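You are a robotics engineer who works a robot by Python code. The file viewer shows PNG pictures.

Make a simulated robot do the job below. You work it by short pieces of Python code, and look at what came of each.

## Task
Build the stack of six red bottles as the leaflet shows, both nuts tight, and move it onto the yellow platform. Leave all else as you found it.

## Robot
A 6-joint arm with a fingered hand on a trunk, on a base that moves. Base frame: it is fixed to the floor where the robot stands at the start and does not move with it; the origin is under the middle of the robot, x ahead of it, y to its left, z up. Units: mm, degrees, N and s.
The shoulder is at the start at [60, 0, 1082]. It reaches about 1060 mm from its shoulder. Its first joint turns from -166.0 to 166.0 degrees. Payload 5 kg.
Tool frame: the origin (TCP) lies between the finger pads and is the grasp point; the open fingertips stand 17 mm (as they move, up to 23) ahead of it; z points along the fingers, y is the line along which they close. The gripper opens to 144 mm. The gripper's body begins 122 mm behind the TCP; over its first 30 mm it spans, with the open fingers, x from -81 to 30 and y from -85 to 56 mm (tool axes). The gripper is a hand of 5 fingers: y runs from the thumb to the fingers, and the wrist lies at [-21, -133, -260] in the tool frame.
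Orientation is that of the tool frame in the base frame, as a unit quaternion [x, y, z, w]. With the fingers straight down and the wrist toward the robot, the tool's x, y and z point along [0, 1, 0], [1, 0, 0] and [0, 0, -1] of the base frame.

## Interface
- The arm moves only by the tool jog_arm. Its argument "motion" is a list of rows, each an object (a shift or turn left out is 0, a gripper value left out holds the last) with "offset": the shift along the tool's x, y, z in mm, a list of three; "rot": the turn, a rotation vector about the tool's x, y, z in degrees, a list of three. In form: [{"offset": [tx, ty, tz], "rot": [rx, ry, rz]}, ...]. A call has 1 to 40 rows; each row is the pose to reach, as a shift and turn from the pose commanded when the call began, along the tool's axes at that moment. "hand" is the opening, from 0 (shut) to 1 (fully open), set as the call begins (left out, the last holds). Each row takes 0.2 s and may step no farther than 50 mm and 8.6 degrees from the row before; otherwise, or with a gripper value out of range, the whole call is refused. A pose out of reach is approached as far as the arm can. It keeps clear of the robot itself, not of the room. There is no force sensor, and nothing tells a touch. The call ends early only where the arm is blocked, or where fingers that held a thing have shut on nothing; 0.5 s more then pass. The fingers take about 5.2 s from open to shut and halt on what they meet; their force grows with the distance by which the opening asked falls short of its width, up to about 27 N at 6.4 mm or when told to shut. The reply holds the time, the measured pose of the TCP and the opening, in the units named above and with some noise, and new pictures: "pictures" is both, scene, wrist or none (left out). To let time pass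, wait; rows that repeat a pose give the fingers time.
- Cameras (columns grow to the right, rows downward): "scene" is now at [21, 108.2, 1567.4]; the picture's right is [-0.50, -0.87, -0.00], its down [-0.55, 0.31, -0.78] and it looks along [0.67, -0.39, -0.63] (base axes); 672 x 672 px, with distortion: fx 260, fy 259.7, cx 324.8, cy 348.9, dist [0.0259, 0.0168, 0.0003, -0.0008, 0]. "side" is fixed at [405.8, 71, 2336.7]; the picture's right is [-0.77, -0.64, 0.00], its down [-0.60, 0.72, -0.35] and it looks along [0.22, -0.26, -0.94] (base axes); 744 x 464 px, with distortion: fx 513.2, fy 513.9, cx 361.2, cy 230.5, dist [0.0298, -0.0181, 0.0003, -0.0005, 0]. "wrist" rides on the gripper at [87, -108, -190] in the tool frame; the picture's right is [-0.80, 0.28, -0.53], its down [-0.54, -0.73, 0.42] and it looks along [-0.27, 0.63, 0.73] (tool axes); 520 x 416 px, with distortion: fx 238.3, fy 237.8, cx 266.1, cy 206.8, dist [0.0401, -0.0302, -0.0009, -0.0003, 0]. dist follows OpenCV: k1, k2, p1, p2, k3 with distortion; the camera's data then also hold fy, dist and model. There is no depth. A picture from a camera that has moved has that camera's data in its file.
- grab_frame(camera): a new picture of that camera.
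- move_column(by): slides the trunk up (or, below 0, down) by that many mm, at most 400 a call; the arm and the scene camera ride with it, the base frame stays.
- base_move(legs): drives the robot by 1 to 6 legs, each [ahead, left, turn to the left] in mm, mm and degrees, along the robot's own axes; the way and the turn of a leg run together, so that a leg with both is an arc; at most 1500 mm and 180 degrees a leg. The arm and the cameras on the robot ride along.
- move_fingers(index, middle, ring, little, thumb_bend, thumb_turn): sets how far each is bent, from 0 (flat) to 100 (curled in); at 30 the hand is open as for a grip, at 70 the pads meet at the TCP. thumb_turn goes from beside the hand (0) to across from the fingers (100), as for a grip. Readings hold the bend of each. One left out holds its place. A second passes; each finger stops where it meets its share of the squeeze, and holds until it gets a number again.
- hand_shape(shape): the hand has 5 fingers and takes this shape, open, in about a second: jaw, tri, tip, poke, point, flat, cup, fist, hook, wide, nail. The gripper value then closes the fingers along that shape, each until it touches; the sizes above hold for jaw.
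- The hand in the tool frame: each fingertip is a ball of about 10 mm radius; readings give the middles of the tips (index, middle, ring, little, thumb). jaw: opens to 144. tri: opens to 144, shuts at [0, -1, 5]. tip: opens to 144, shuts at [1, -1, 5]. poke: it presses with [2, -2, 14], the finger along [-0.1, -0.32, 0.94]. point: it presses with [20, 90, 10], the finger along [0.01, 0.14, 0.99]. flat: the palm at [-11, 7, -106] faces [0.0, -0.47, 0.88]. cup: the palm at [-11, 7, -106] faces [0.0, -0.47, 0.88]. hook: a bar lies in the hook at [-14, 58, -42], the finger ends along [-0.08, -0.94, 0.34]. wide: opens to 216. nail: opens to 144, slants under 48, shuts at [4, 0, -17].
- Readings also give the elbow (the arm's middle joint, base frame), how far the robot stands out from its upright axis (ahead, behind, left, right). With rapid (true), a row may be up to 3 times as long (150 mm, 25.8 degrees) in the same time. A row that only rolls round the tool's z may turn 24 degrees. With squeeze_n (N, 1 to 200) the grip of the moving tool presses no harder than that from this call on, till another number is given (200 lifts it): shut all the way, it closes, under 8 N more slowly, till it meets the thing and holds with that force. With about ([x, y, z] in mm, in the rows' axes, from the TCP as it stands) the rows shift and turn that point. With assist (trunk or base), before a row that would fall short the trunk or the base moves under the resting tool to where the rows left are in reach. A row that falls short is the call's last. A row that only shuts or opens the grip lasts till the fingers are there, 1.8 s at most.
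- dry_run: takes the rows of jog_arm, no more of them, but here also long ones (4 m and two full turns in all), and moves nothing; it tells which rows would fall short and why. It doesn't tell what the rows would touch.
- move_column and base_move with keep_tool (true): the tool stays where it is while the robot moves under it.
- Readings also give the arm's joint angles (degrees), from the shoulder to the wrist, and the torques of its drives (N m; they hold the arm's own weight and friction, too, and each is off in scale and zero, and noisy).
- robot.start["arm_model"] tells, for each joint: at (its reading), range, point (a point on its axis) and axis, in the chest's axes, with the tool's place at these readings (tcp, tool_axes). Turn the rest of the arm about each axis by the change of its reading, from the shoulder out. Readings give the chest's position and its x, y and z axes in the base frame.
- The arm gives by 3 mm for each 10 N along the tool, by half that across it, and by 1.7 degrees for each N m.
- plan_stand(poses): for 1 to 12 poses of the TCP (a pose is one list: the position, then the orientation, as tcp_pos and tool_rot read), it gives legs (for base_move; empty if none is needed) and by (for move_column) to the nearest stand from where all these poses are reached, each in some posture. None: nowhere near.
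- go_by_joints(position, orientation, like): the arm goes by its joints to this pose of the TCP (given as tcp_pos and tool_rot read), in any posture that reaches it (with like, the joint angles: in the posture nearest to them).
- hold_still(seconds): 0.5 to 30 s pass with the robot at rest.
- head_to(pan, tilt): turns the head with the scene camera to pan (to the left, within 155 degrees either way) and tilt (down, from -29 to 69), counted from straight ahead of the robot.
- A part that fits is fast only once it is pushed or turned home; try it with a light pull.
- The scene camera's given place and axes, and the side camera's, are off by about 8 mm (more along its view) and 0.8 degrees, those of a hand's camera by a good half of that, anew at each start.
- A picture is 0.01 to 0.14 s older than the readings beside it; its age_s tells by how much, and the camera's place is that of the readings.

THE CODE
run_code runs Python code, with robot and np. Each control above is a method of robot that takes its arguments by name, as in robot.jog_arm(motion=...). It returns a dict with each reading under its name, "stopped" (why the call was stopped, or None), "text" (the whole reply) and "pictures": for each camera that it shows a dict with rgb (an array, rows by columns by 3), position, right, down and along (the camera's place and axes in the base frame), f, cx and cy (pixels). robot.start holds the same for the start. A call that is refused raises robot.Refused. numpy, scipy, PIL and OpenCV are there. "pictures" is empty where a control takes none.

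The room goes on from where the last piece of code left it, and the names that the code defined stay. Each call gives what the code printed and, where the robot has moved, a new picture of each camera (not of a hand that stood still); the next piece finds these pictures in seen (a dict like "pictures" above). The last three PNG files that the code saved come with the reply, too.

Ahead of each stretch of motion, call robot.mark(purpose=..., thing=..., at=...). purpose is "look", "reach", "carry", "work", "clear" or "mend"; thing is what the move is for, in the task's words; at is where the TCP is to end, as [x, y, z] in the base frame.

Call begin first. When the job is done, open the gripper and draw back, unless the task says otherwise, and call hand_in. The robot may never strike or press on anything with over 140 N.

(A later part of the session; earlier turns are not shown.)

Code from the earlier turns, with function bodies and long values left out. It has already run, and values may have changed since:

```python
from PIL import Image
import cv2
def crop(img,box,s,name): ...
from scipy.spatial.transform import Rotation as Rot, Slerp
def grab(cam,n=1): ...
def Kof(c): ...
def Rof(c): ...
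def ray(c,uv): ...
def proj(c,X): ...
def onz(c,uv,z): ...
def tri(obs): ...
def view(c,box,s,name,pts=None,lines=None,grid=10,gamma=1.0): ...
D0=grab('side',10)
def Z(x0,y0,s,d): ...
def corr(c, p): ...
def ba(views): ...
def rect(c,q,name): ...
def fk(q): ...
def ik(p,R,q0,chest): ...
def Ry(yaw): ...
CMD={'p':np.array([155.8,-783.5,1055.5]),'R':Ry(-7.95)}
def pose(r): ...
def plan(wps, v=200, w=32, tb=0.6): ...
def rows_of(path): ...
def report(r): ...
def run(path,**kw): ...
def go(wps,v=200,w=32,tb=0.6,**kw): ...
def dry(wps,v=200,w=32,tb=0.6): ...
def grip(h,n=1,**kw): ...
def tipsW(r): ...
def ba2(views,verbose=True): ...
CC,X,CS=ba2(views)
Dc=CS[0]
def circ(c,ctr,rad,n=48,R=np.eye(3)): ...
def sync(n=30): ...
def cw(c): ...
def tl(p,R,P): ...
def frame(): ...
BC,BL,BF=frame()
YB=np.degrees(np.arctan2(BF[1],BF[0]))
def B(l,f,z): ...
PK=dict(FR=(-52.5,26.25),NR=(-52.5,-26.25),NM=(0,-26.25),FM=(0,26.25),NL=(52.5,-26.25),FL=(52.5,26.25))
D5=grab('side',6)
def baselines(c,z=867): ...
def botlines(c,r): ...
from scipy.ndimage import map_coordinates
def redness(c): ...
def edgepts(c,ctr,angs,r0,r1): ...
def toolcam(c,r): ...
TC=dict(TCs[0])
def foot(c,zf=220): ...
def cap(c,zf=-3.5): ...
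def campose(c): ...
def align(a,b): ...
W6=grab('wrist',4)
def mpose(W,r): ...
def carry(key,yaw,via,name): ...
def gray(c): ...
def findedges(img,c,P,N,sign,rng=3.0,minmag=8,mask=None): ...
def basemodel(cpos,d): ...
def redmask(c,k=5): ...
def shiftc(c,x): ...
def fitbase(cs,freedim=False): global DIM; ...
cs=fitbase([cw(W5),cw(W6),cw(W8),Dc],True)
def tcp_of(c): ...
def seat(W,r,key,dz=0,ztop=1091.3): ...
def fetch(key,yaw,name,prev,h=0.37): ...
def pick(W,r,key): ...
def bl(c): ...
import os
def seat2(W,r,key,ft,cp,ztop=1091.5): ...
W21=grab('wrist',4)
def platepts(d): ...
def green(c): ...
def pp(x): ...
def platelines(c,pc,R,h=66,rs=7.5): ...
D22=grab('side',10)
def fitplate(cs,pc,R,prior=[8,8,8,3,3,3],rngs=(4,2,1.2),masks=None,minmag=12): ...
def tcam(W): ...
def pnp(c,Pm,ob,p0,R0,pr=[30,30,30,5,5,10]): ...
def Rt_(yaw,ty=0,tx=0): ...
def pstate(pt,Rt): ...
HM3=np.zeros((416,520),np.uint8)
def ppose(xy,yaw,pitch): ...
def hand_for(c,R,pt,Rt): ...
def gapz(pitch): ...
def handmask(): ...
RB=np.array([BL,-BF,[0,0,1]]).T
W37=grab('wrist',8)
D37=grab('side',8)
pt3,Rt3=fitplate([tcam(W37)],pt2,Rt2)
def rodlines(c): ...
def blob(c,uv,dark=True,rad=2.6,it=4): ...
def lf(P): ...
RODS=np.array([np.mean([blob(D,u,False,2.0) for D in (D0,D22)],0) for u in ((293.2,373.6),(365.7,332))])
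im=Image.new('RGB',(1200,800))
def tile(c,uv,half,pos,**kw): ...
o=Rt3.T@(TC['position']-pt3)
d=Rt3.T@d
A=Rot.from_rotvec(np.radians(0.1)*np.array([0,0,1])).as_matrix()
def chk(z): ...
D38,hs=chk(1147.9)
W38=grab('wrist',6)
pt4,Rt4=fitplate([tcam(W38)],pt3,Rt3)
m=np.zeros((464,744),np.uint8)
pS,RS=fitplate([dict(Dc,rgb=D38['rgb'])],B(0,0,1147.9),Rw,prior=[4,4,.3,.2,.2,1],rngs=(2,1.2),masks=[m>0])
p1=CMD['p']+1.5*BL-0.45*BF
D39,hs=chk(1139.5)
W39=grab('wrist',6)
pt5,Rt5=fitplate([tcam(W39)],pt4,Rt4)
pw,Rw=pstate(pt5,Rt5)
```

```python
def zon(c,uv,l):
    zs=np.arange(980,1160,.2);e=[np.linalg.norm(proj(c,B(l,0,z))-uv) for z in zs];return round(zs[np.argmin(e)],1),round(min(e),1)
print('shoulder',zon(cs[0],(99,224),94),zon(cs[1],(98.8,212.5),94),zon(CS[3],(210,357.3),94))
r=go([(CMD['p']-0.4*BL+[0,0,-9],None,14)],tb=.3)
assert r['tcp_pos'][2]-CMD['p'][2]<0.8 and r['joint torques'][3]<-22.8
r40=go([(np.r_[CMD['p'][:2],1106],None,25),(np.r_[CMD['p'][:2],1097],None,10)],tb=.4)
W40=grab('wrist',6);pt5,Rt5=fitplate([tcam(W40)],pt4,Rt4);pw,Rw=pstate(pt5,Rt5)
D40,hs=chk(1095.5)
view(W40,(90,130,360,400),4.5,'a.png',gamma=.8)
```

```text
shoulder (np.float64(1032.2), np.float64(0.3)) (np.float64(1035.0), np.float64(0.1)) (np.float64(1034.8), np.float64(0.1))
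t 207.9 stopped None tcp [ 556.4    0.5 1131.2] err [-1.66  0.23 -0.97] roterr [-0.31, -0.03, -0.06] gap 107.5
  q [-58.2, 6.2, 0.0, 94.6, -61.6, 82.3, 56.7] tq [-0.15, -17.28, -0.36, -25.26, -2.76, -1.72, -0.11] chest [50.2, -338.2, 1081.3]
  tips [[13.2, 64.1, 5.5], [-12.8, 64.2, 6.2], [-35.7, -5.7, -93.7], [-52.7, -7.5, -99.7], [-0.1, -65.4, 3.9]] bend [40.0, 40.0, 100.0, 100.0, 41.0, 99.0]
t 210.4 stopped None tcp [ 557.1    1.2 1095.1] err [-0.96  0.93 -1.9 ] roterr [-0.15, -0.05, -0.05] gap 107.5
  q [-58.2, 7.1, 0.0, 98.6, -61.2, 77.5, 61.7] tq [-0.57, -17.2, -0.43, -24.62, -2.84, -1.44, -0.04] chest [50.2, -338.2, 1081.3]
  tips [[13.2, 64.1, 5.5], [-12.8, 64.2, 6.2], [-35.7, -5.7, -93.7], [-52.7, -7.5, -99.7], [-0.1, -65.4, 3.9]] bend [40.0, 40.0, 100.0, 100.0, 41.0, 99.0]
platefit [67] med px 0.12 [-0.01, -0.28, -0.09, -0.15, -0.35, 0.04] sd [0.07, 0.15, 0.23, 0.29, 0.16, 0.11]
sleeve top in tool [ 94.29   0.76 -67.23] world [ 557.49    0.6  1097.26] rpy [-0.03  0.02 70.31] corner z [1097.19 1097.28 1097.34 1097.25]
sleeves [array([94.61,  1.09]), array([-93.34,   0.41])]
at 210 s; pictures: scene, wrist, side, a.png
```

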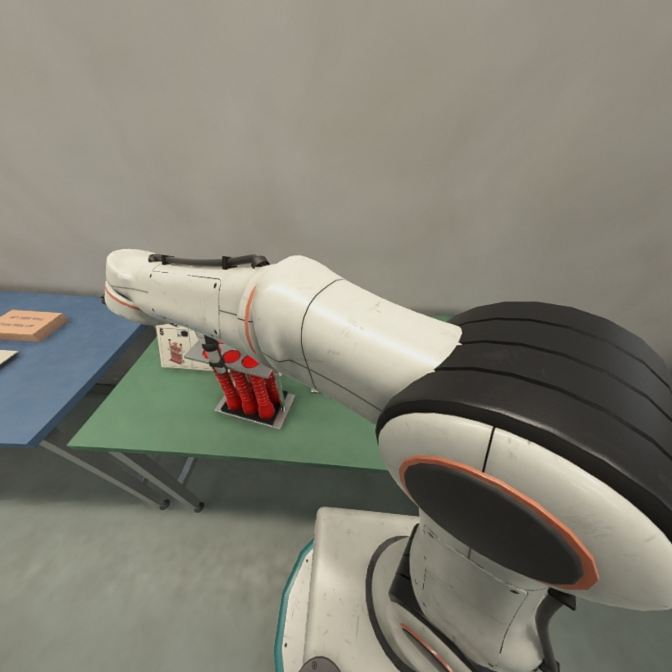

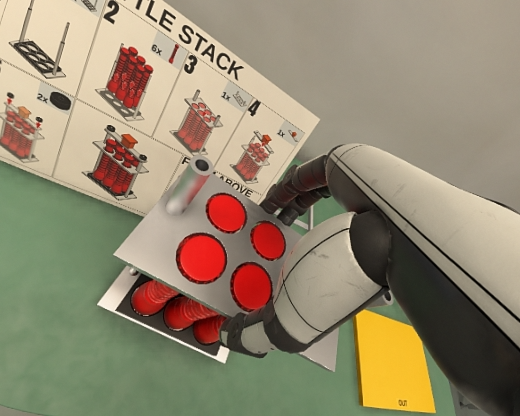

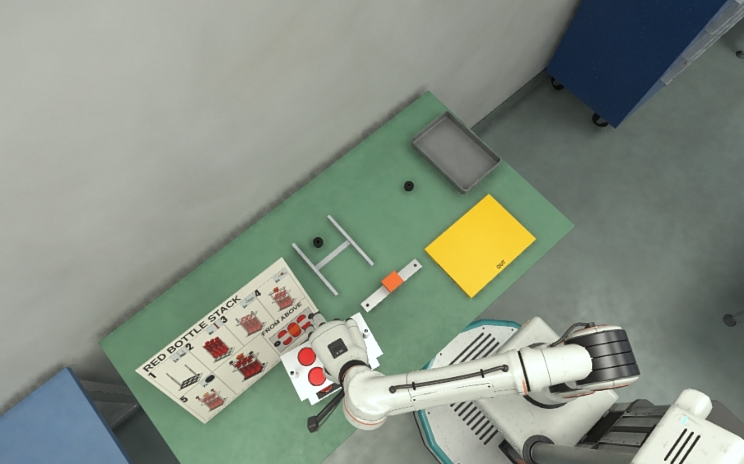

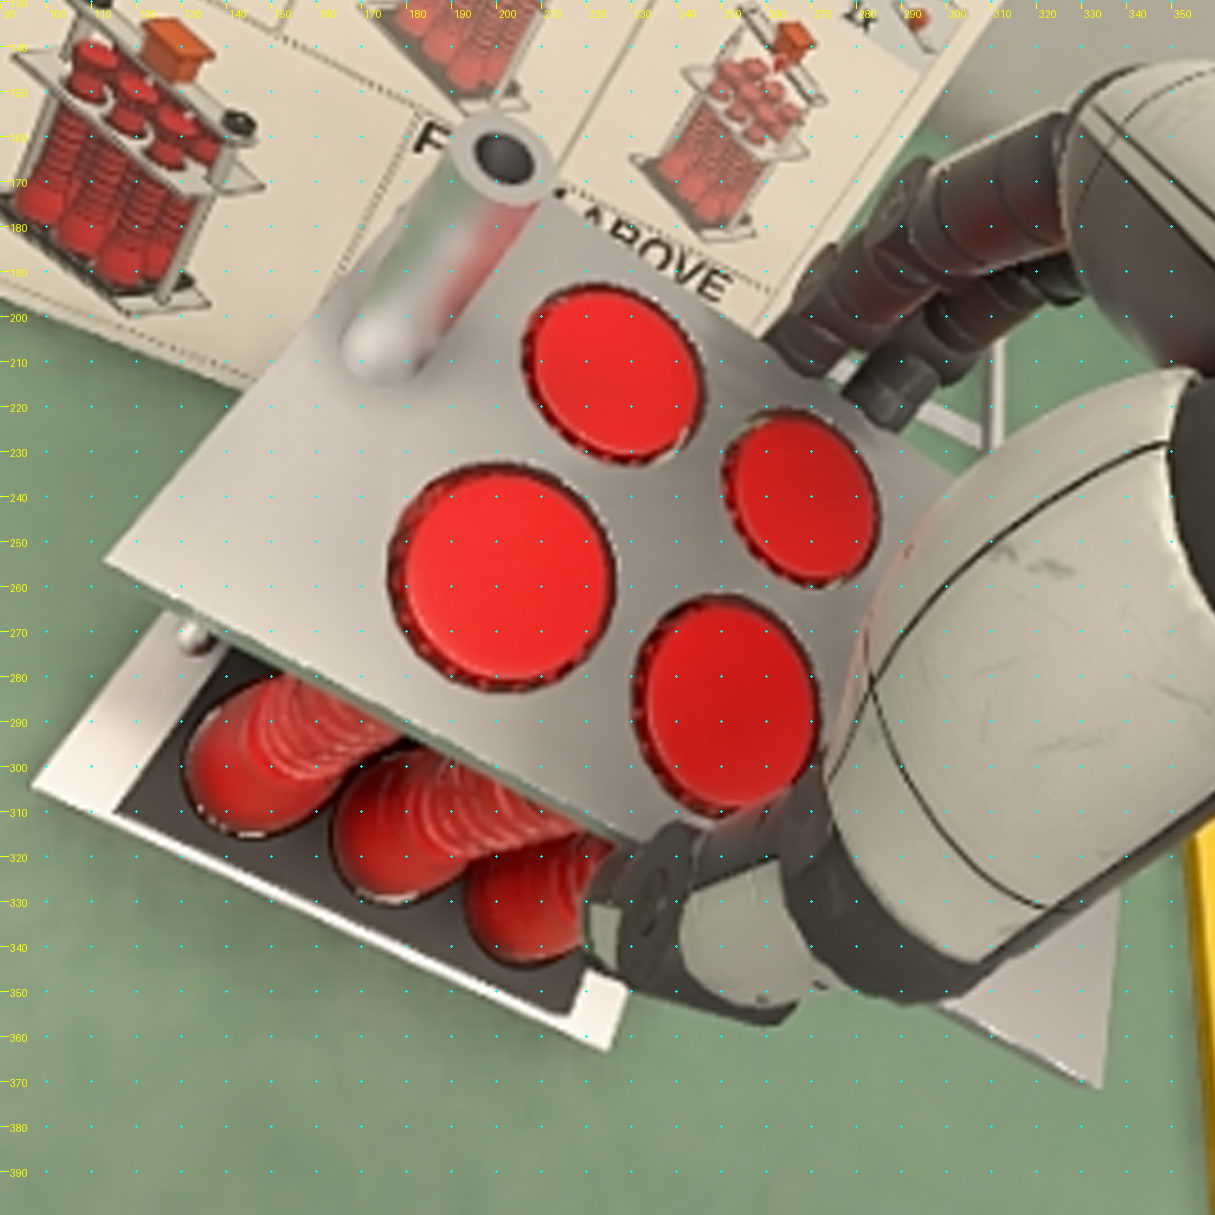

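```python
r=go([(np.r_[CMD['p'][:2],1082],None,14),(np.r_[CMD['p'][:2],1053],None,25)],tb=.4)
assert r['tcp_pos'][2]-CMD['p'][2]<1.0 and r['joint torques'][3]<-22.5
r41=go([(np.r_[CMD['p'][:2],1041],None,10)],tb=.4)
W41=grab('wrist',6);S41=grab('scene',6);D41=grab('side',6)
view(W41,(90,120,400,400),4,'a.png',gamma=.8,lines=platelines(tcam(W41),pt5,Rt5,66.5)[6:])
view(S41,(190,310,310,440),8,'b.png')
```

```text
t 213.4 stopped None tcp [ 556.5    0.6 1054.1] err [-1.56  0.33  1.1 ] roterr [-0.41, -0.09, -0.06] gap 108.9
  q [-58.3, 8.6, 0.0, 102.8, -61.4, 72.3, 67.6] tq [-0.44, -15.42, -0.16, -21.44, -2.03, -0.85, 0.03] chest [50.0, -338.2, 1081.4]
  tips [[12.2, 63.0, 6.2], [-11.5, 63.2, 5.9], [-35.7, -5.7, -93.7], [-52.7, -7.5, -99.7], [0.5, -64.9, 4.2]] bend [40.0, 40.0, 100.0, 100.0, 41.0, 99.0]
Traceback (most recent call last):
  File "code63", line 3, in <module>
    assert r['tcp_pos'][2]-CMD['p'][2]<1.0 and r['joint torques'][3]<-22.5
           ^^^^^^^^^^^^^^^^^^^^^^^^^^^^^^^^^^^^^^^^^^^^^^^^^^^^^^^^^^^^^^^
AssertionError
at 213 s; pictures: scene, wrist, side
```

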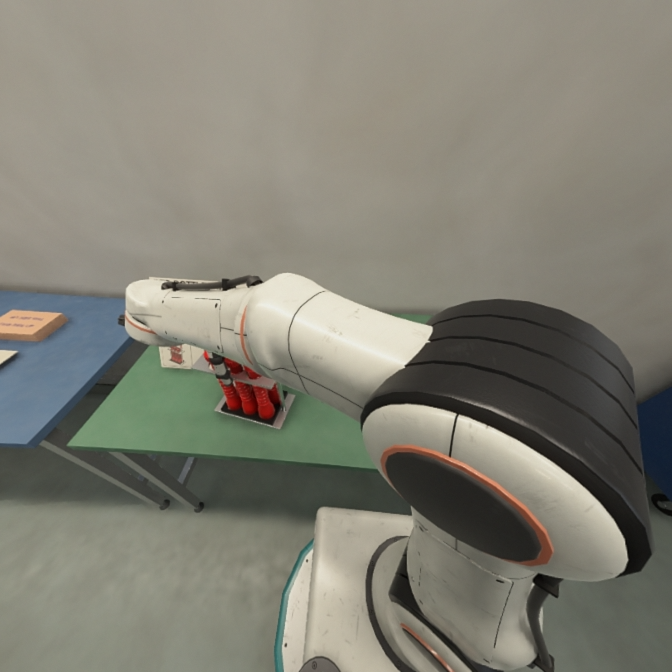

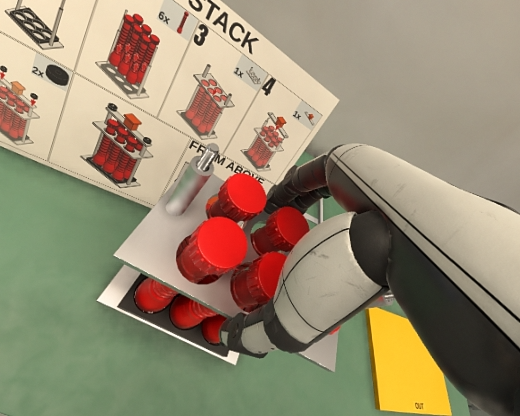

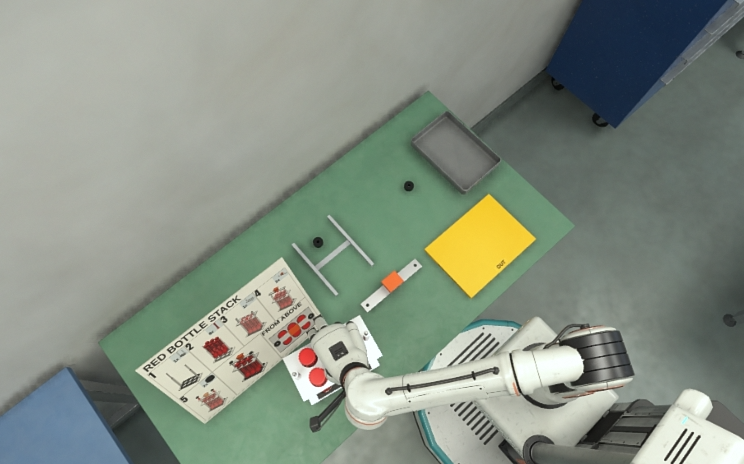

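```python
W41=grab('wrist',6);S41=grab('scene',8);D41=grab('side',6)
def handmask(): return (HM3>0)|redmask(W41,7)
pt6,Rt6=fitplate([tcam(W41)],pt5,Rt5,rngs=(1.5,1.0));print(pt5,pt6)
def handmask(): return HM3>0
view(W41,(90,120,410,400),4,'a.png',gamma=.8)
c=corr(S41,CC['scene'])
view(S41,(195,340,305,435),10,'b.png',pts=proj(c,np.array([B(-94,0,z) for z in (1034,1046,1000)])))
im=Image.new('RGB',(1300,1000))
view(W6,(70,130,135,270),7,'/tmp/t.png',pts=proj(cs[1],np.array([B(94,0,z) for z in (1034,1046,1116.6,1136.6)])));im.paste(Image.open('/tmp/t.png'),(0,0))
view(W21,(180,190,270,270),9,'/tmp/t.png',pts=proj(cw(W21),np.array([B(94,0,z) for z in (1034,1046,1116.6,1136.6)])));im.paste(Image.open('/tmp/t.png'),(470,0));os.remove('/tmp/t.png');im.save('c.png')
```

```text
platefit [21] med px 0.04 [-0.1, -0.46, 0.8, -0.36, -0.43, -0.07] sd [0.17, 0.54, 0.4, 1.02, 0.6, 0.22]
[ 0.12 -0.64 -0.27] [ 0.02 -1.1   0.53]
at 213 s; pictures: a.png, b.png, c.png
```

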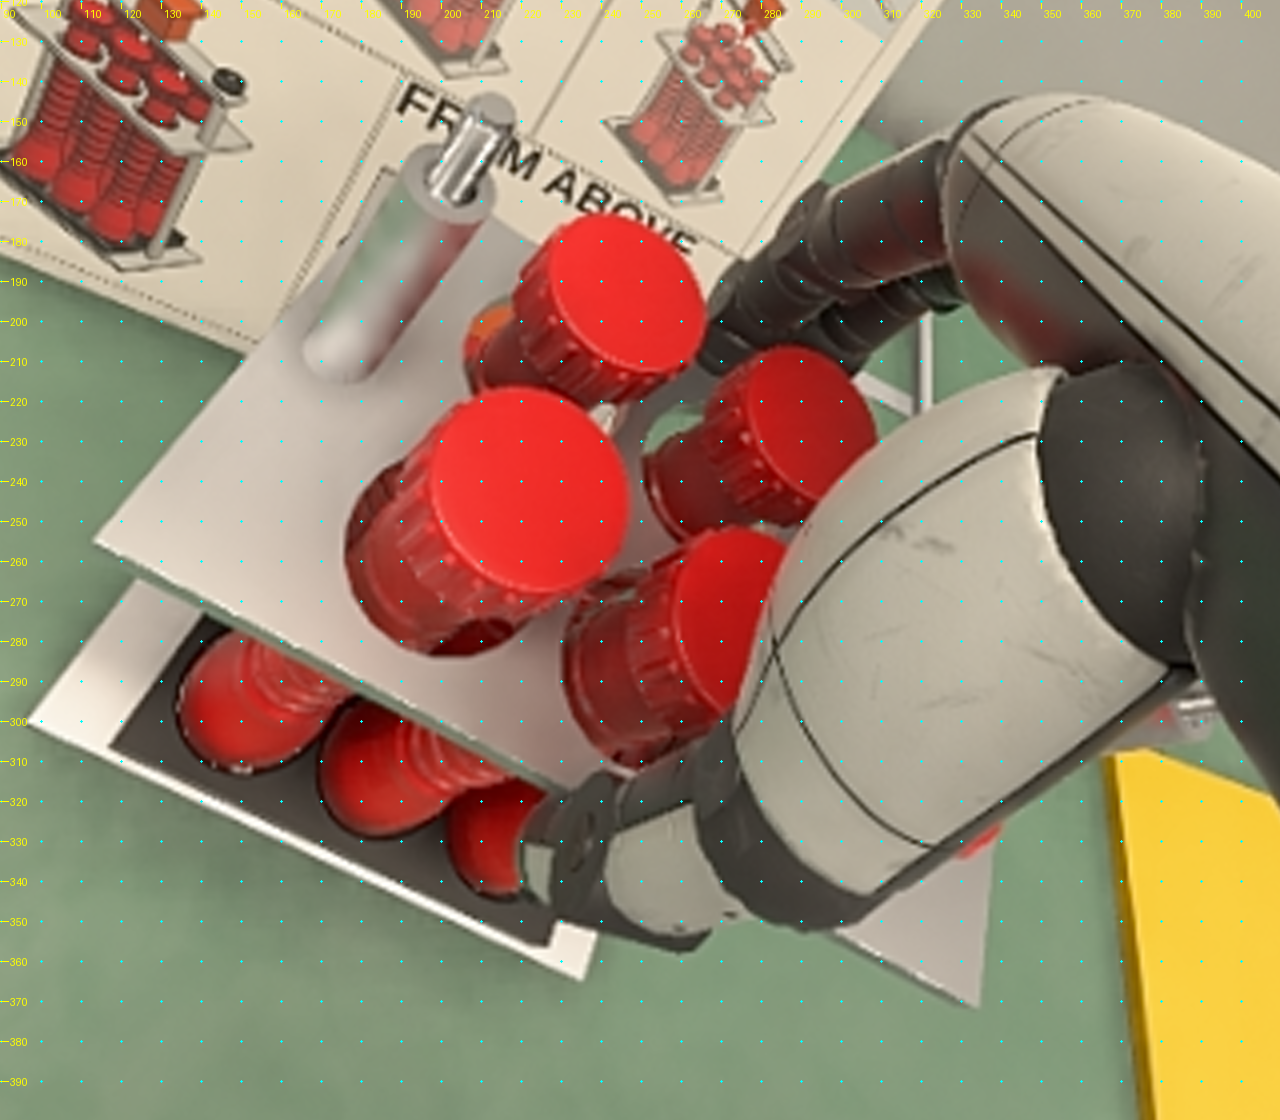

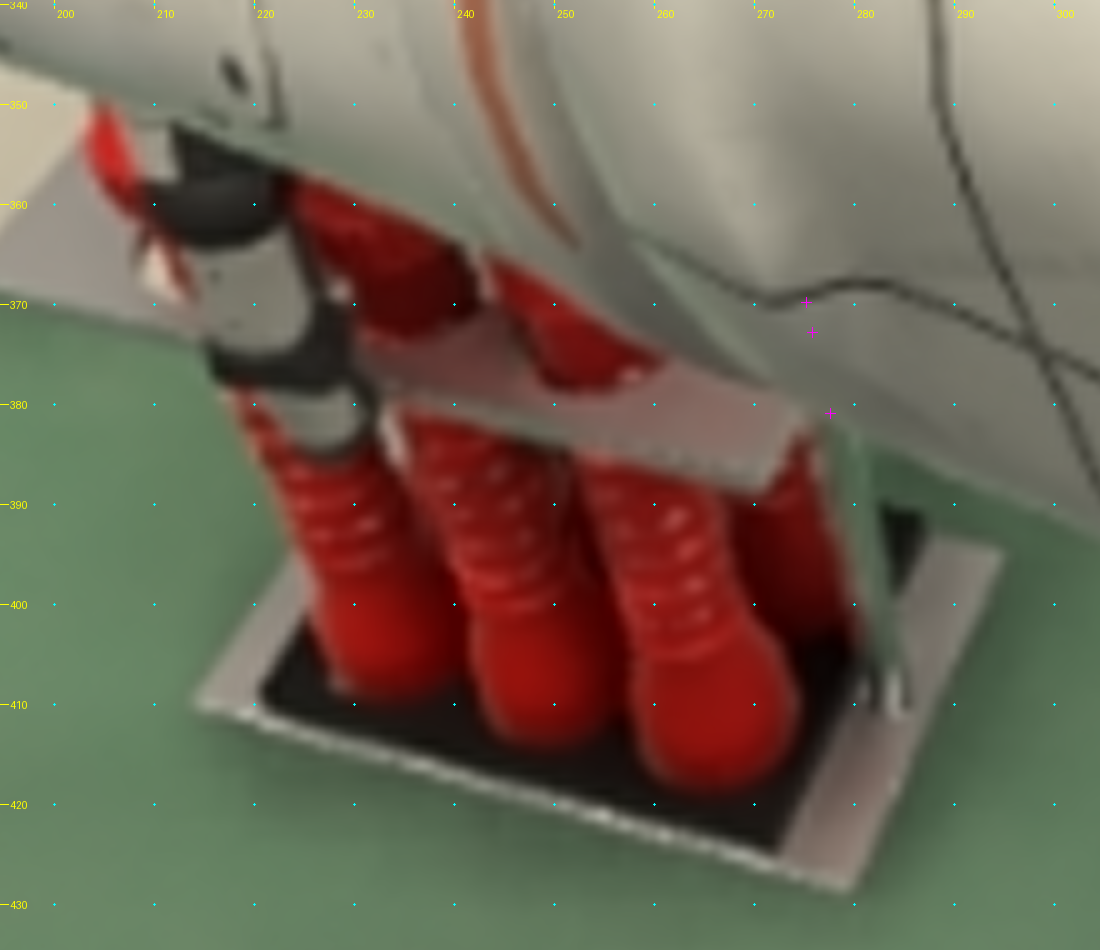

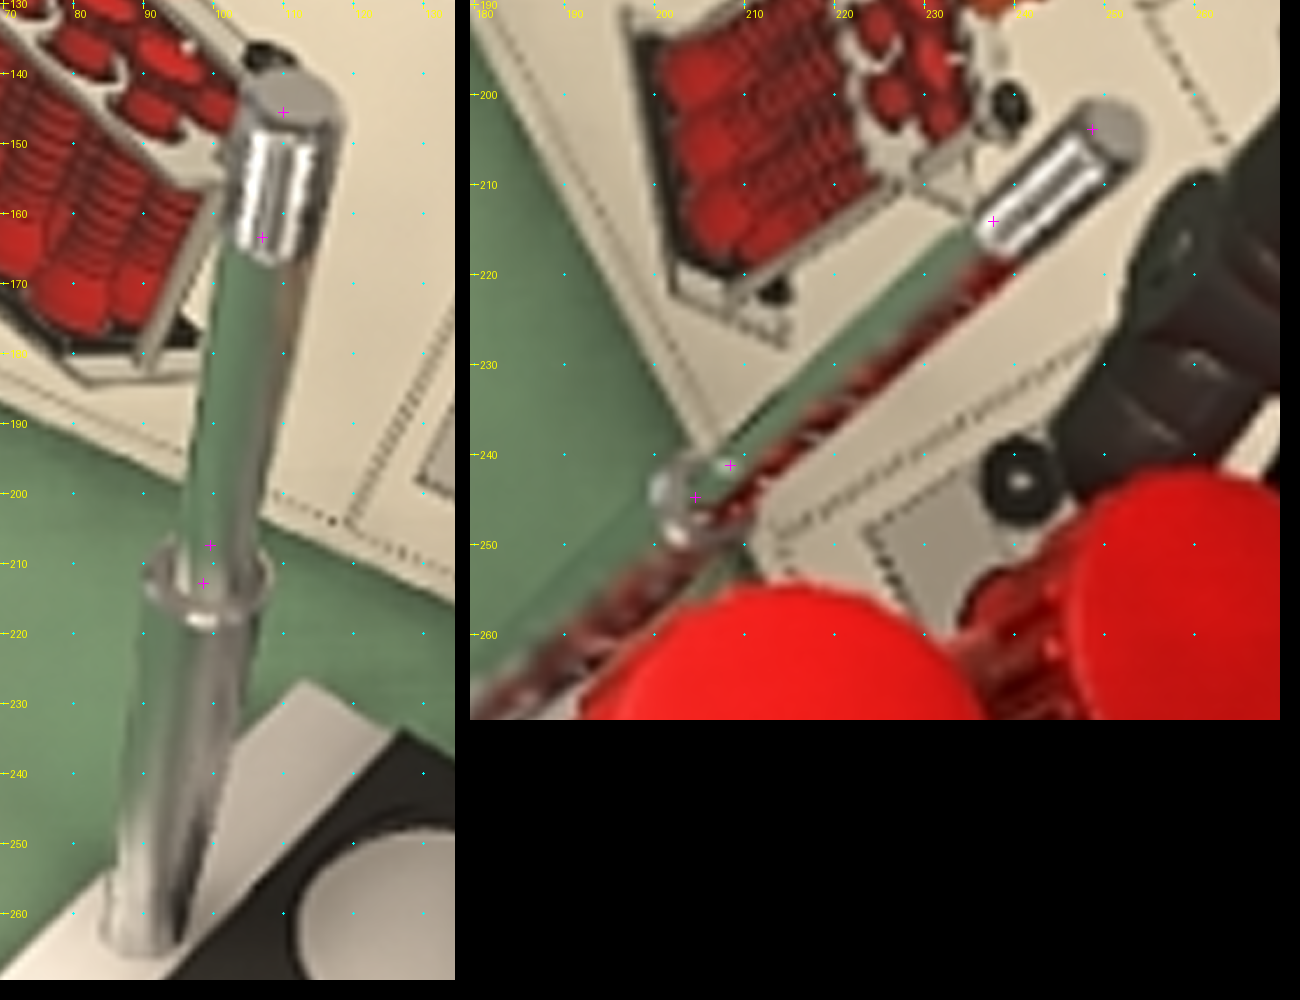

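```python
robot.mark(purpose='clear',thing='hole plate',at=list(np.r_[CMD['p'][:2],1170]))
r=grip(0.87)
W42=grab('wrist',6)
view(W42,(90,120,410,400),4,'a.png',gamma=.8)
```

```text
t 214.9 stopped None tcp [ 556.8    2.9 1055.2] err [-1.26  2.63  2.2 ] roterr [-0.97, -0.49, -0.22] gap 126.1
  q [-58.7, 8.9, 0.0, 102.4, -62.2, 73.1, 67.8] tq [1.32, -12.47, -0.46, -17.02, -1.85, -0.58, -0.02] chest [49.6, -338.3, 1082.0]
  tips [[11.9, 72.2, 6.5], [-12.3, 72.0, 5.5], [-34.8, -10.9, -73.8], [-51.7, -11.1, -89.8], [0.0, -74.1, 4.4]] bend [35.0, 35.0, 93.0, 98.0, 35.0, 98.0]
at 215 s; pictures: scene, wrist, side, a.png
```

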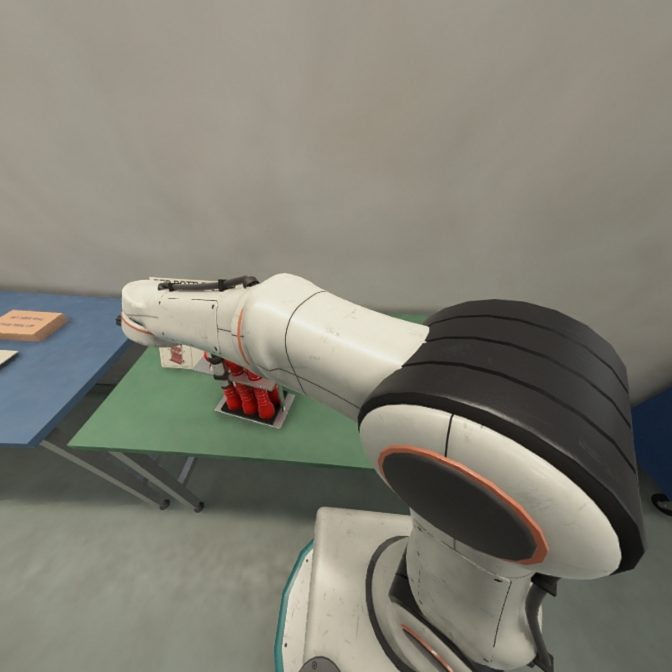

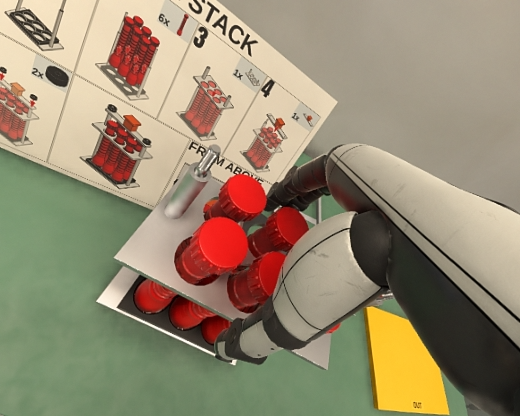

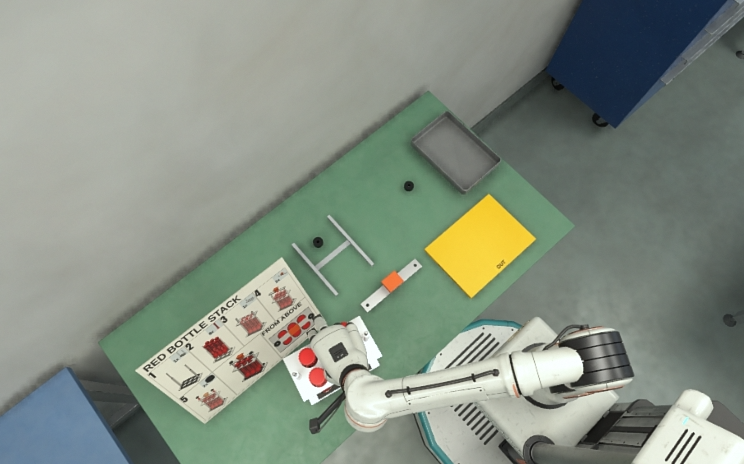

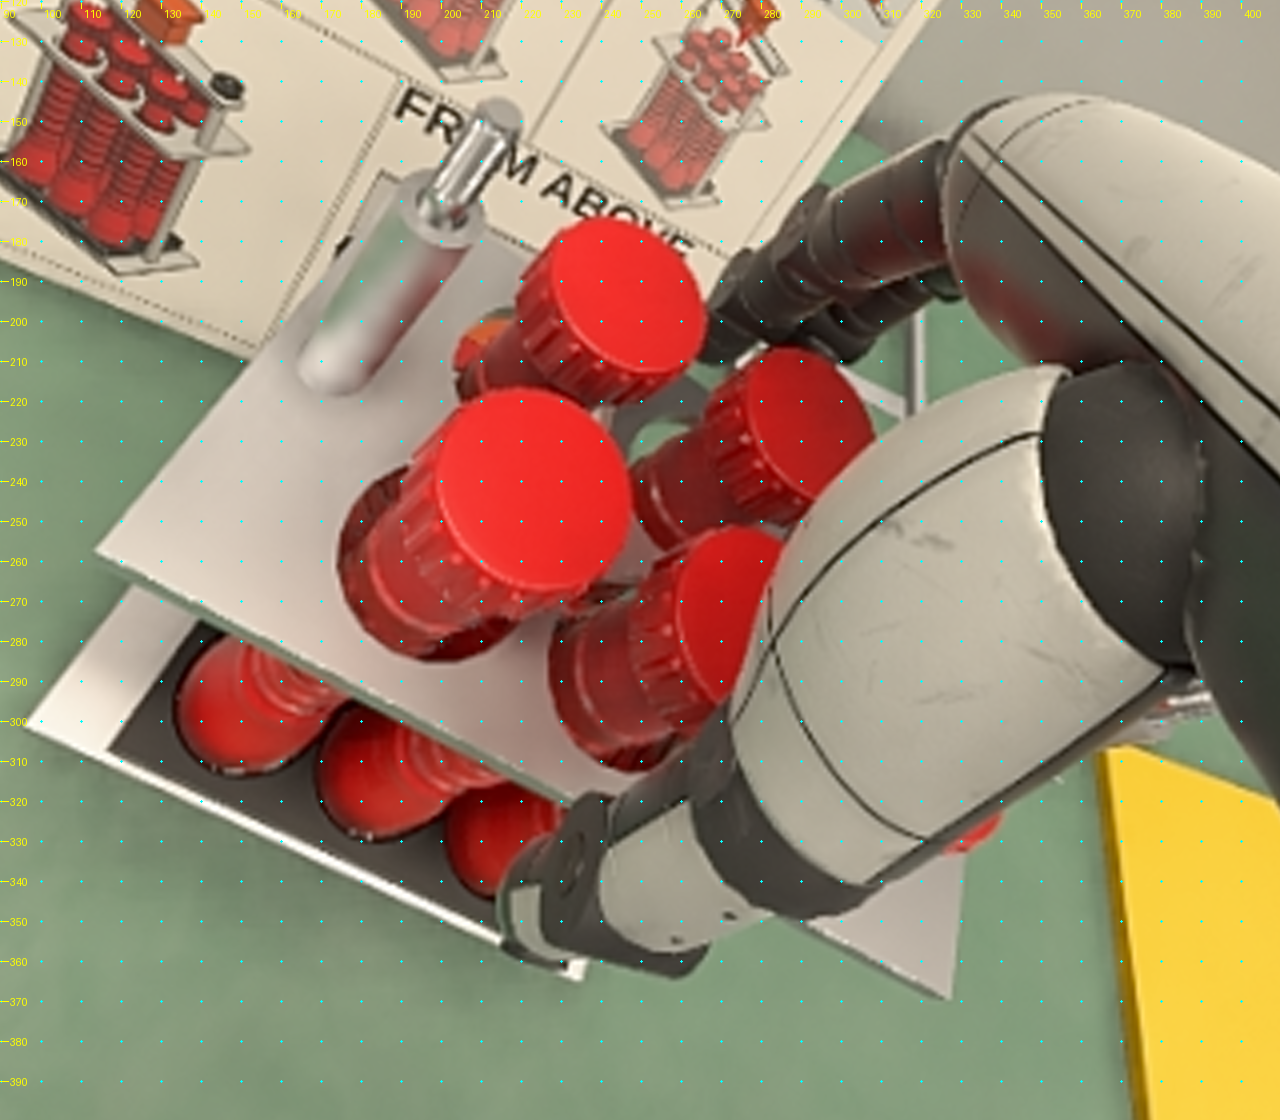

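```python
r=go([(np.r_[CMD['p'][:2],1075],None,50),(np.r_[CMD['p'][:2],1165],None,120)],tb=.5)
W43=grab('wrist',6);r43=r;c43=(CMD['p'].copy(),CMD['R'].copy())
HC=(X['hL']+X['hR'])/2;HY=80.85
robot.mark(purpose='reach',thing='handle bar',at=[HC[0],HC[1],881])
wps=[([575,-230,1160],Ry(HY-90),200),(np.r_[HC[:2],1060],None,200),(np.r_[HC[:2],935],None,150)]
pa=dry(wps)
r44=go(wps,hand=0.44)
W44=grab('wrist',6);S44=grab('scene',8);D44=grab('side',8)
view(W44,(100,150,360,380),5,'a.png')
view(W43,(70,150,330,380),5,'b.png')
view(D44,(280,300,400,410),8,'c.png',lines=platelines(Dc,B(0,0,1044),RB,67)+[circ(Dc,B(*PK[k],1092),19.5) for k in PK])
```

```text
t 217.1 stopped None tcp [ 556.9    1.1 1163.3] err [-1.16  0.83 -1.7 ] roterr [-0.22, 0.04, -0.38] gap 126.1
  q [-58.2, 6.0, 0.0, 90.3, -62.4, 86.9, 52.1] tq [0.34, -15.13, -0.1, -22.59, -2.47, -1.57, -0.11] chest [50.2, -337.8, 1082.5]
  tips [[11.9, 72.2, 6.5], [-12.1, 72.3, 5.5], [-35.2, -10.1, -78.3], [-50.9, -11.7, -88.4], [0.0, -74.1, 4.4]] bend [35.0, 35.0, 95.0, 96.0, 36.0, 98.0]
16 every row is in reach
fingertips at the last pose, as now bent (base frame): [[657.0, -276.0, 928.0], [654.0, -300.0, 928.0], [569.0, -309.0, 1012.0], [564.0, -325.0, 1022.0], [511.0, -265.0, 930.0]]
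t 220.7 stopped None tcp [ 583.9 -276.6  934.4] err [-1.58  0.46 -0.6 ] roterr [-0.25, -0.06, -0.02] gap 63.4
  q [-20.0, -4.0, 0.0, 135.7, -50.5, 21.1, 55.4] tq [0.1, -11.25, -0.37, -19.96, -0.74, -1.61, -0.09] chest [49.4, -338.2, 1082.3]
  tips [[11.4, 42.4, 6.1], [-12.1, 42.7, 4.7], [-35.2, -10.1, -78.3], [-51.6, -11.9, -88.2], [0.4, -42.7, 3.7]] bend [52.0, 52.0, 95.0, 96.0, 52.0, 100.0]
at 221 s; pictures: scene, wrist, side, a.png, b.png, c.png
```

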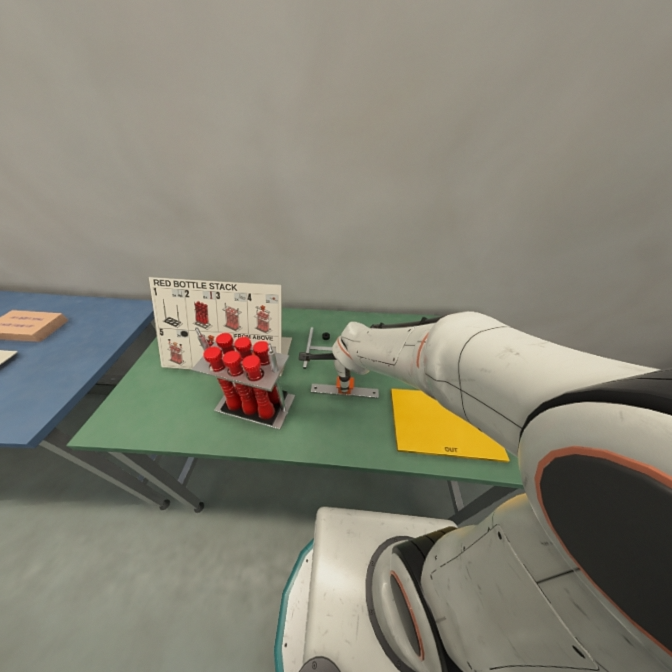

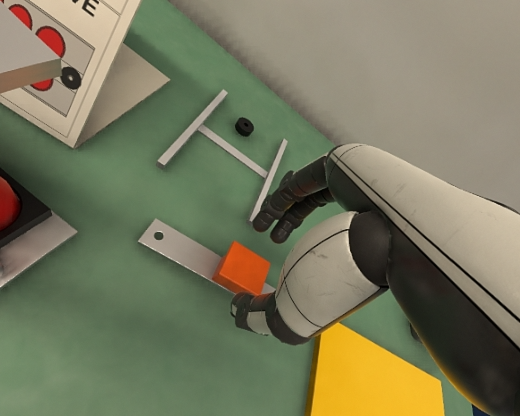

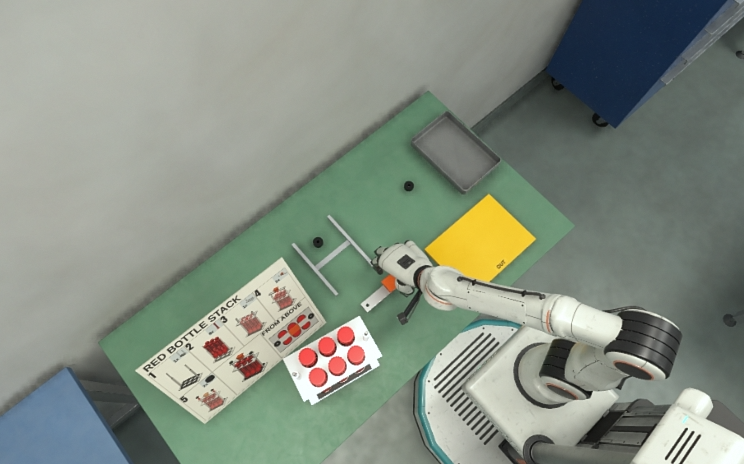

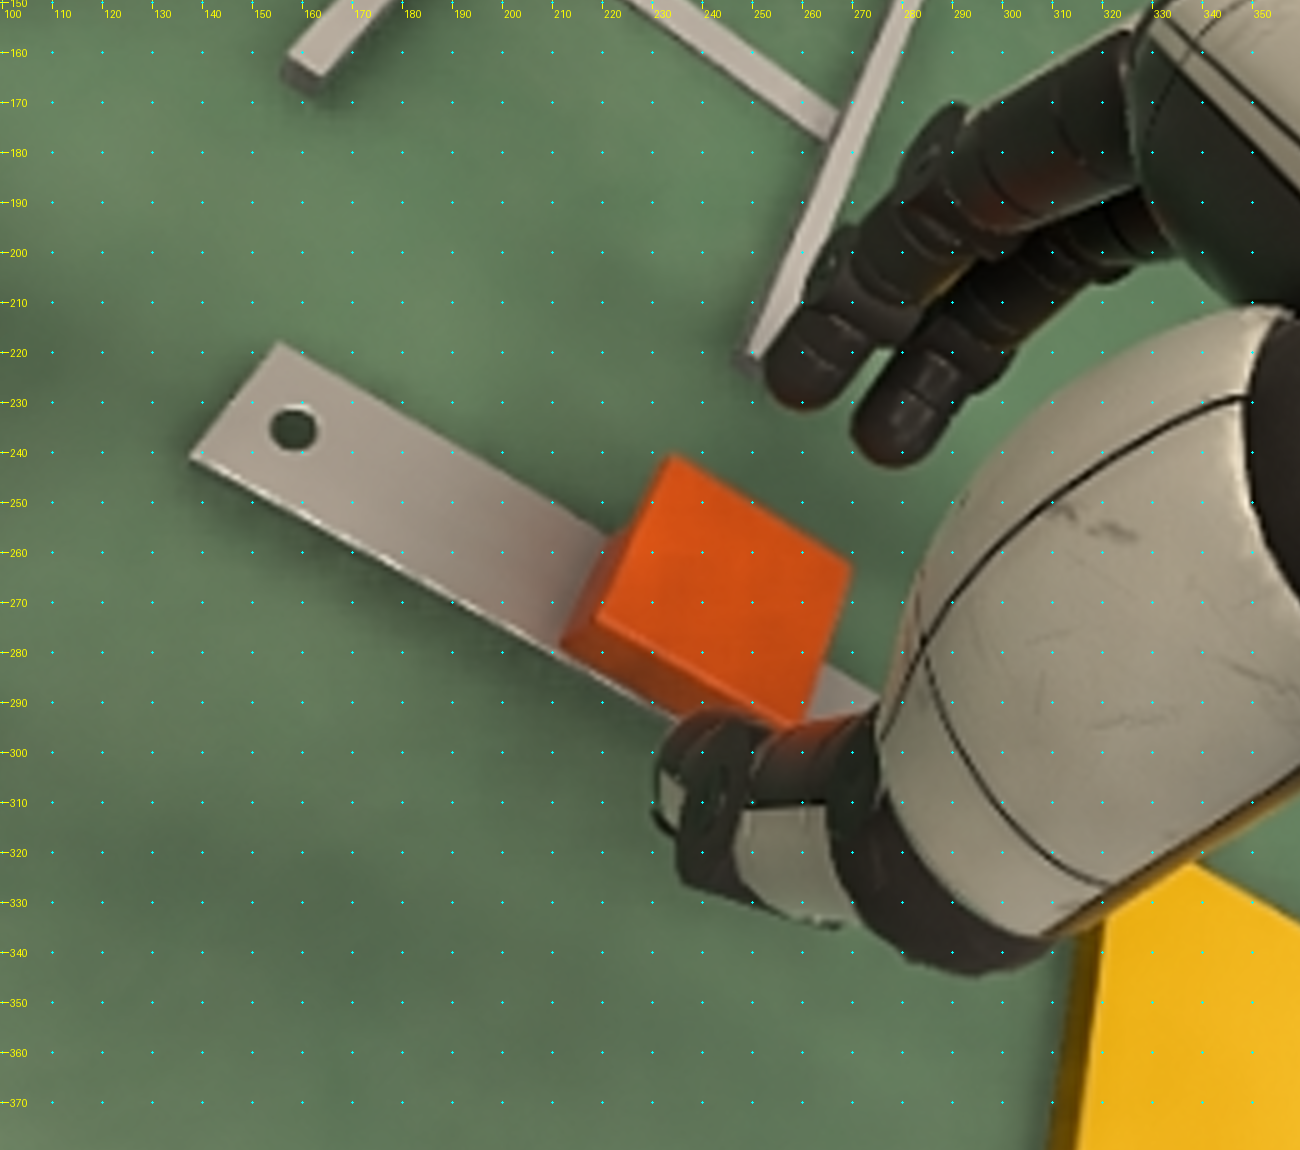

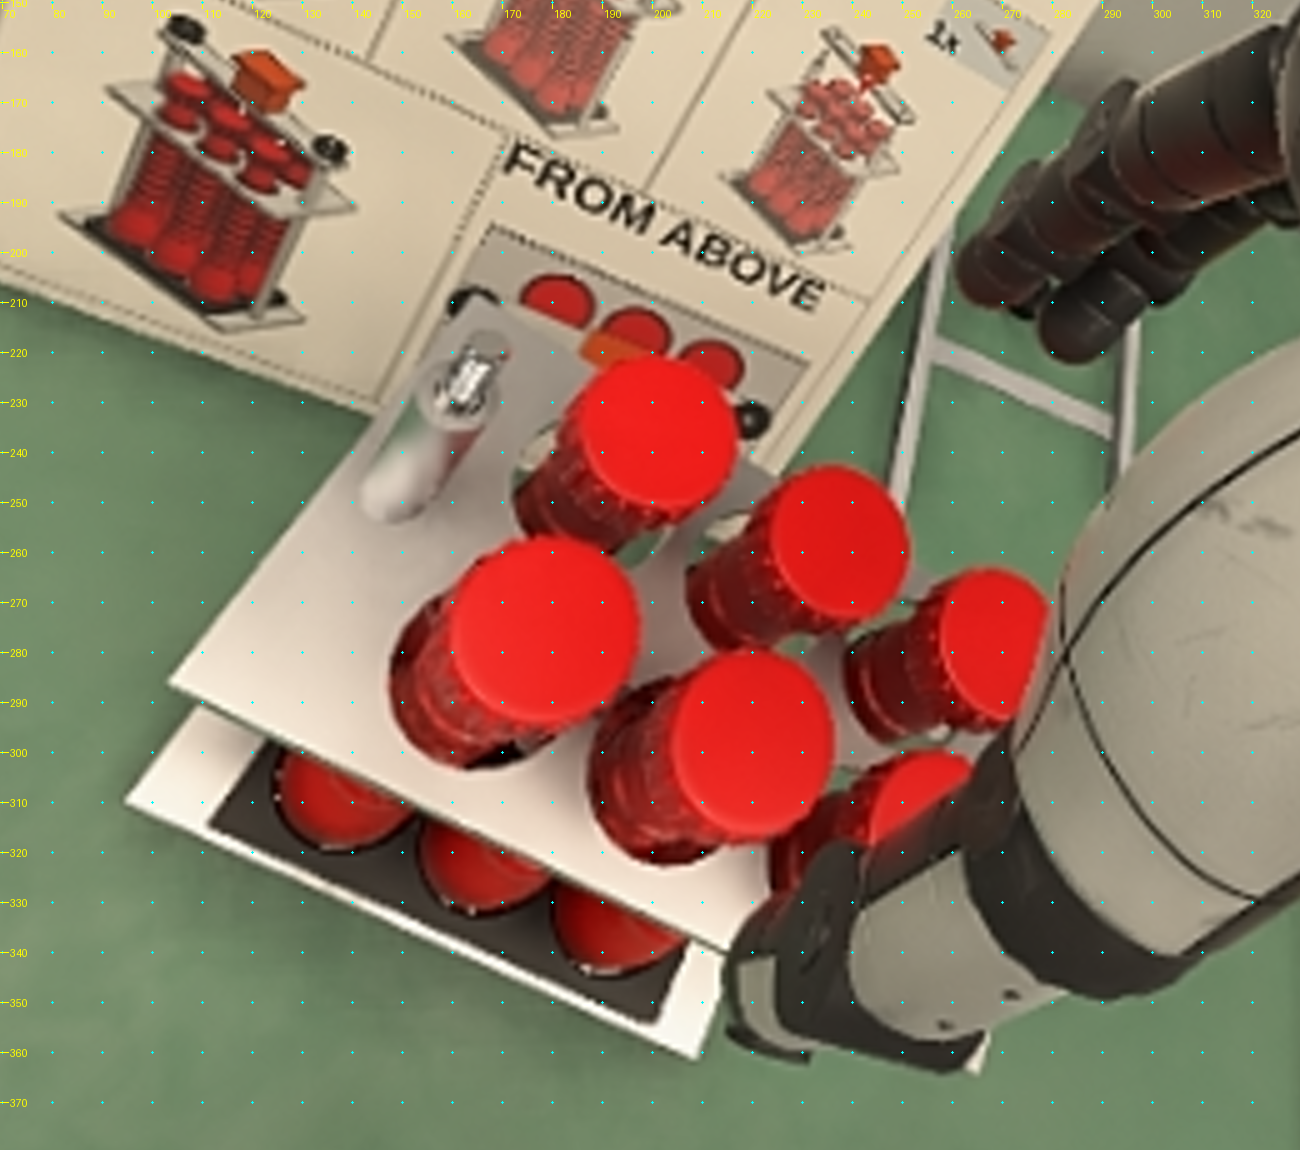

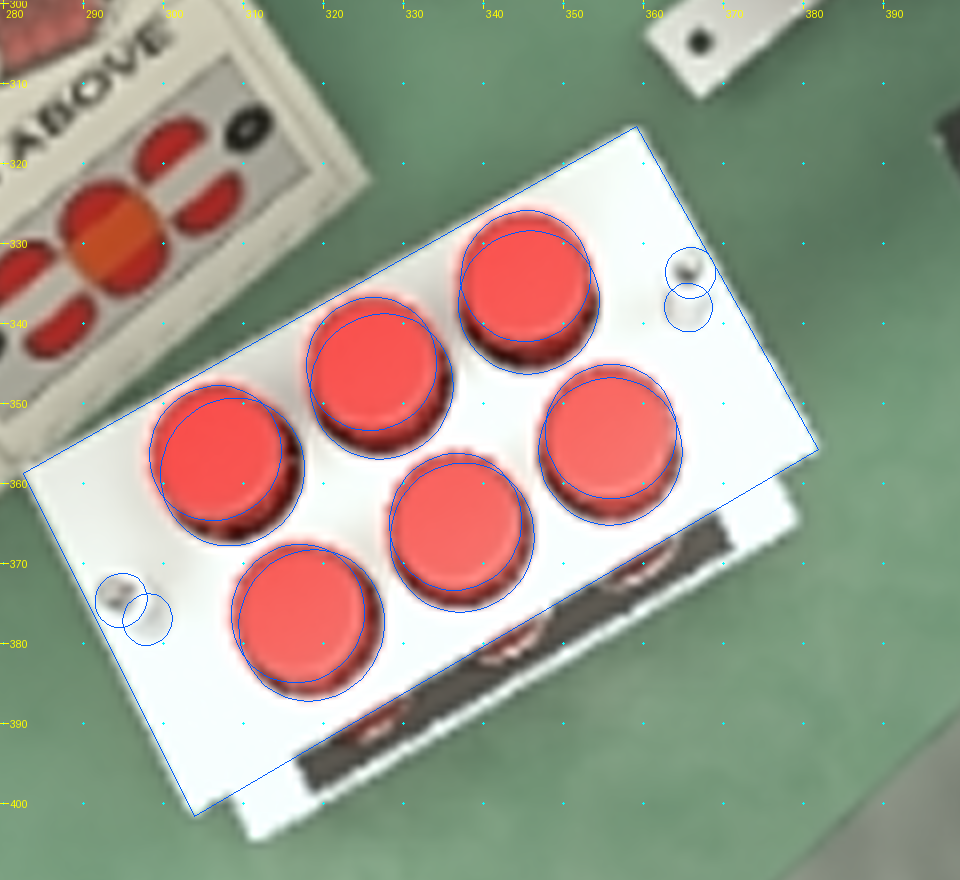

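```python
def handmask(): return (HM3>0)|redmask(W43,7)
p,R=c43;p=p+[-1.2,.8,-1.2]
a,b=fitplate([tcam(W43)],R.T@(B(0,0,1046)-p),R.T@RB,prior=[1,1,5,.2,.2,.3],rngs=(3,1.5));print('plate top z',(p+R@a))
def handmask(): return (HM3>0)|redmask(W42,7)
a,b=fitplate([tcam(W42)],pt5+[0,0,9],Rt5,prior=[2,2,5,.5,.5,.5],rngs=(4,2,1.2));print('in tool after release',a)
print('rod top above plate',[(h,np.round(proj(TC,a+b@[94,0,h]),1).tolist()) for h in (66.5,86,88,90,92,94)],Z(90,120,4,dict(t=(498,119),s=(442,207))))
ob=Z(100,150,5,dict(FL=(278,340),NL=(189,457),h=(294,428),oFL=(673,452),oFR=(853,567),oNL=(594,616),sNL=(558,644)))
for k,v in ob.items(): print(k,onz(TC,v,934.4-(899.5 if k[0]=='o' else 857.5)))
```

```text
platefit [15] med px 0.09 [-0.97, 0.45, -1.55, -0.02, 0.01, -0.17] sd [0.22, 1.24, 2.6, 0.2, 0.2, 0.18]
plate top z [ 555.83    1.81 1047.56]
platefit [19] med px 0.08 [-0.74, 2.11, -0.05, -0.08, 0.84, -0.12] sd [0.19, 1.4, 0.86, 0.48, 0.61, 0.16]
in tool after release [-0.62  1.47  8.68]
rod top above plate [(66.5, [201.0, 170.6]), (86, [211.9, 154.5]), (88, [213.2, 152.7]), (90, [214.4, 150.8]), (92, [215.7, 148.9]), (94, [217.0, 147.0])] {'t': array([214.12, 149.38]), 's': array([200.12, 171.38])}
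FL [107.5   18.31  76.9 ]
NL [106.98 -14.1   76.9 ]
h [93.44  2.32 76.9 ]
oFL [23.82 23.18 34.9 ]
oFR [-27.49  22.39  34.9 ]
oNL [ 24.22 -17.89  34.9 ]
sNL [ 17.91 -11.5   76.9 ]
at 221 s; pictures: none, as the robot has not moved
```

```python
RG=Ry(HY-90+0.2);hc=CMD['p']+CMD['R']@[-1.2,2.3,0];PG=np.r_[(hc-RG@[0,-0.6,0])[:2],880.3]
go([(PG+[0,0,38],RG,50),(PG,None,55)],tb=.4)
r=grip(0.0,n=2,squeeze_n=22)
W45=grab('wrist',6)
view(W45,(120,150,360,380),5,'b.png')
assert 15<r['finger_gap']<34
robot.mark(purpose='carry',thing='handle bar',at=list(B(0,0,1143)))
Rh=Ry(YB)
wps=[(PG+[0,-10,270],Rh,170),(B(-170,0,1200),None,170),(B(-32,0,1190)+[1.3,-1.5,0],None,120)]
pa=dry(wps,tb=.7);print(np.array([[(p-BC)@BL,(p-BC)@BF,p[2]] for p,R in pa])[7:])
r46=go(wps,tb=.7)
W46=grab('wrist',8);D46=grab('side',8)
view(W46,(120,150,360,380),5,'a.png')
view(D46,(280,300,400,410),9,'c.png')
```

```text
t 222.7 stopped None tcp [ 587.1 -280.4  880.3] err [-1.05 -1.69  0.  ] roterr [-0.17, -0.15, -0.29] gap 63.4
  q [-19.5, 3.3, 0.0, 137.6, -76.9, 15.2, 85.5] tq [-0.56, -13.15, -0.38, -17.68, -0.56, -0.08, -0.1] chest [49.5, -338.2, 1082.3]
  tips [[11.4, 42.4, 6.1], [-12.1, 42.7, 4.7], [-35.2, -10.1, -78.3], [-51.6, -11.9, -88.2], [0.4, -42.7, 3.7]] bend [52.0, 52.0, 95.0, 96.0, 52.0, 100.0]
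t 225.9 stopped None tcp [ 587.8 -278.8  877.9] err [-0.35 -0.09 -2.4 ] roterr [-0.17, -0.15, -0.29] gap 24.4
  q [-19.6, 3.4, 0.0, 137.5, -77.1, 15.3, 85.7] tq [-0.64, -13.15, -0.38, -19.56, -0.62, -0.25, -0.15] chest [49.6, -338.2, 1082.3]
  tips [[12.4, 21.3, 5.8], [-12.2, 20.7, 4.8], [-35.5, -8.4, -92.1], [-52.7, -7.5, -99.4], [-0.1, -24.8, 4.8]] bend [64.0, 64.0, 100.0, 100.0, 63.0, 100.0]
23 every row is in reach
fingertips at the last pose, as now bent (base frame): [[569.0, -22.0, 1183.0], [561.0, -46.0, 1183.0], [525.0, -59.0, 1280.0], [520.0, -74.0, 1288.0], [522.0, -20.0, 1184.0]]
[[-261.36  127.6  1081.69]
 [-260.97  126.01 1112.51]
 [-255.51  117.77 1137.37]
 [-244.84  102.68 1156.12]
 [-228.95   80.77 1168.75]
 [-210.59   55.61 1178.48]
 [-191.96   31.93 1187.56]
 [-172.17   14.66 1193.75]
 [-151.15    4.2  1196.9 ]
 [-128.9     0.54 1196.99]
 [-105.93    0.81 1195.32]
 [ -82.97    1.1  1193.65]
 [ -61.47    1.37 1192.08]
 [ -45.83    1.57 1190.94]
 [ -36.33    1.69 1190.24]
 [ -32.98    1.73 1190.  ]]
t 231.4 stopped None tcp [ 545.2  -26.9 1190. ] err [-1.09  1.88  0.  ] roterr [-0.32, 0.06, -0.07] gap 23.8
  q [-56.7, 1.4, 0.0, 92.0, -61.7, 88.8, 48.3] tq [-0.31, -15.66, -0.27, -23.74, -2.65, -2.24, -0.06] chest [50.6, -338.0, 1081.4]
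  tips [[12.4, 20.4, 6.6], [-12.2, 20.7, 4.8], [-36.0, -5.8, -92.9], [-52.7, -7.5, -99.4], [1.4, -24.4, 4.1]] bend [63.0, 64.0, 100.0, 100.0, 63.0, 100.0]
at 231 s; pictures: scene, wrist, side, b.png, a.png, c.png
```

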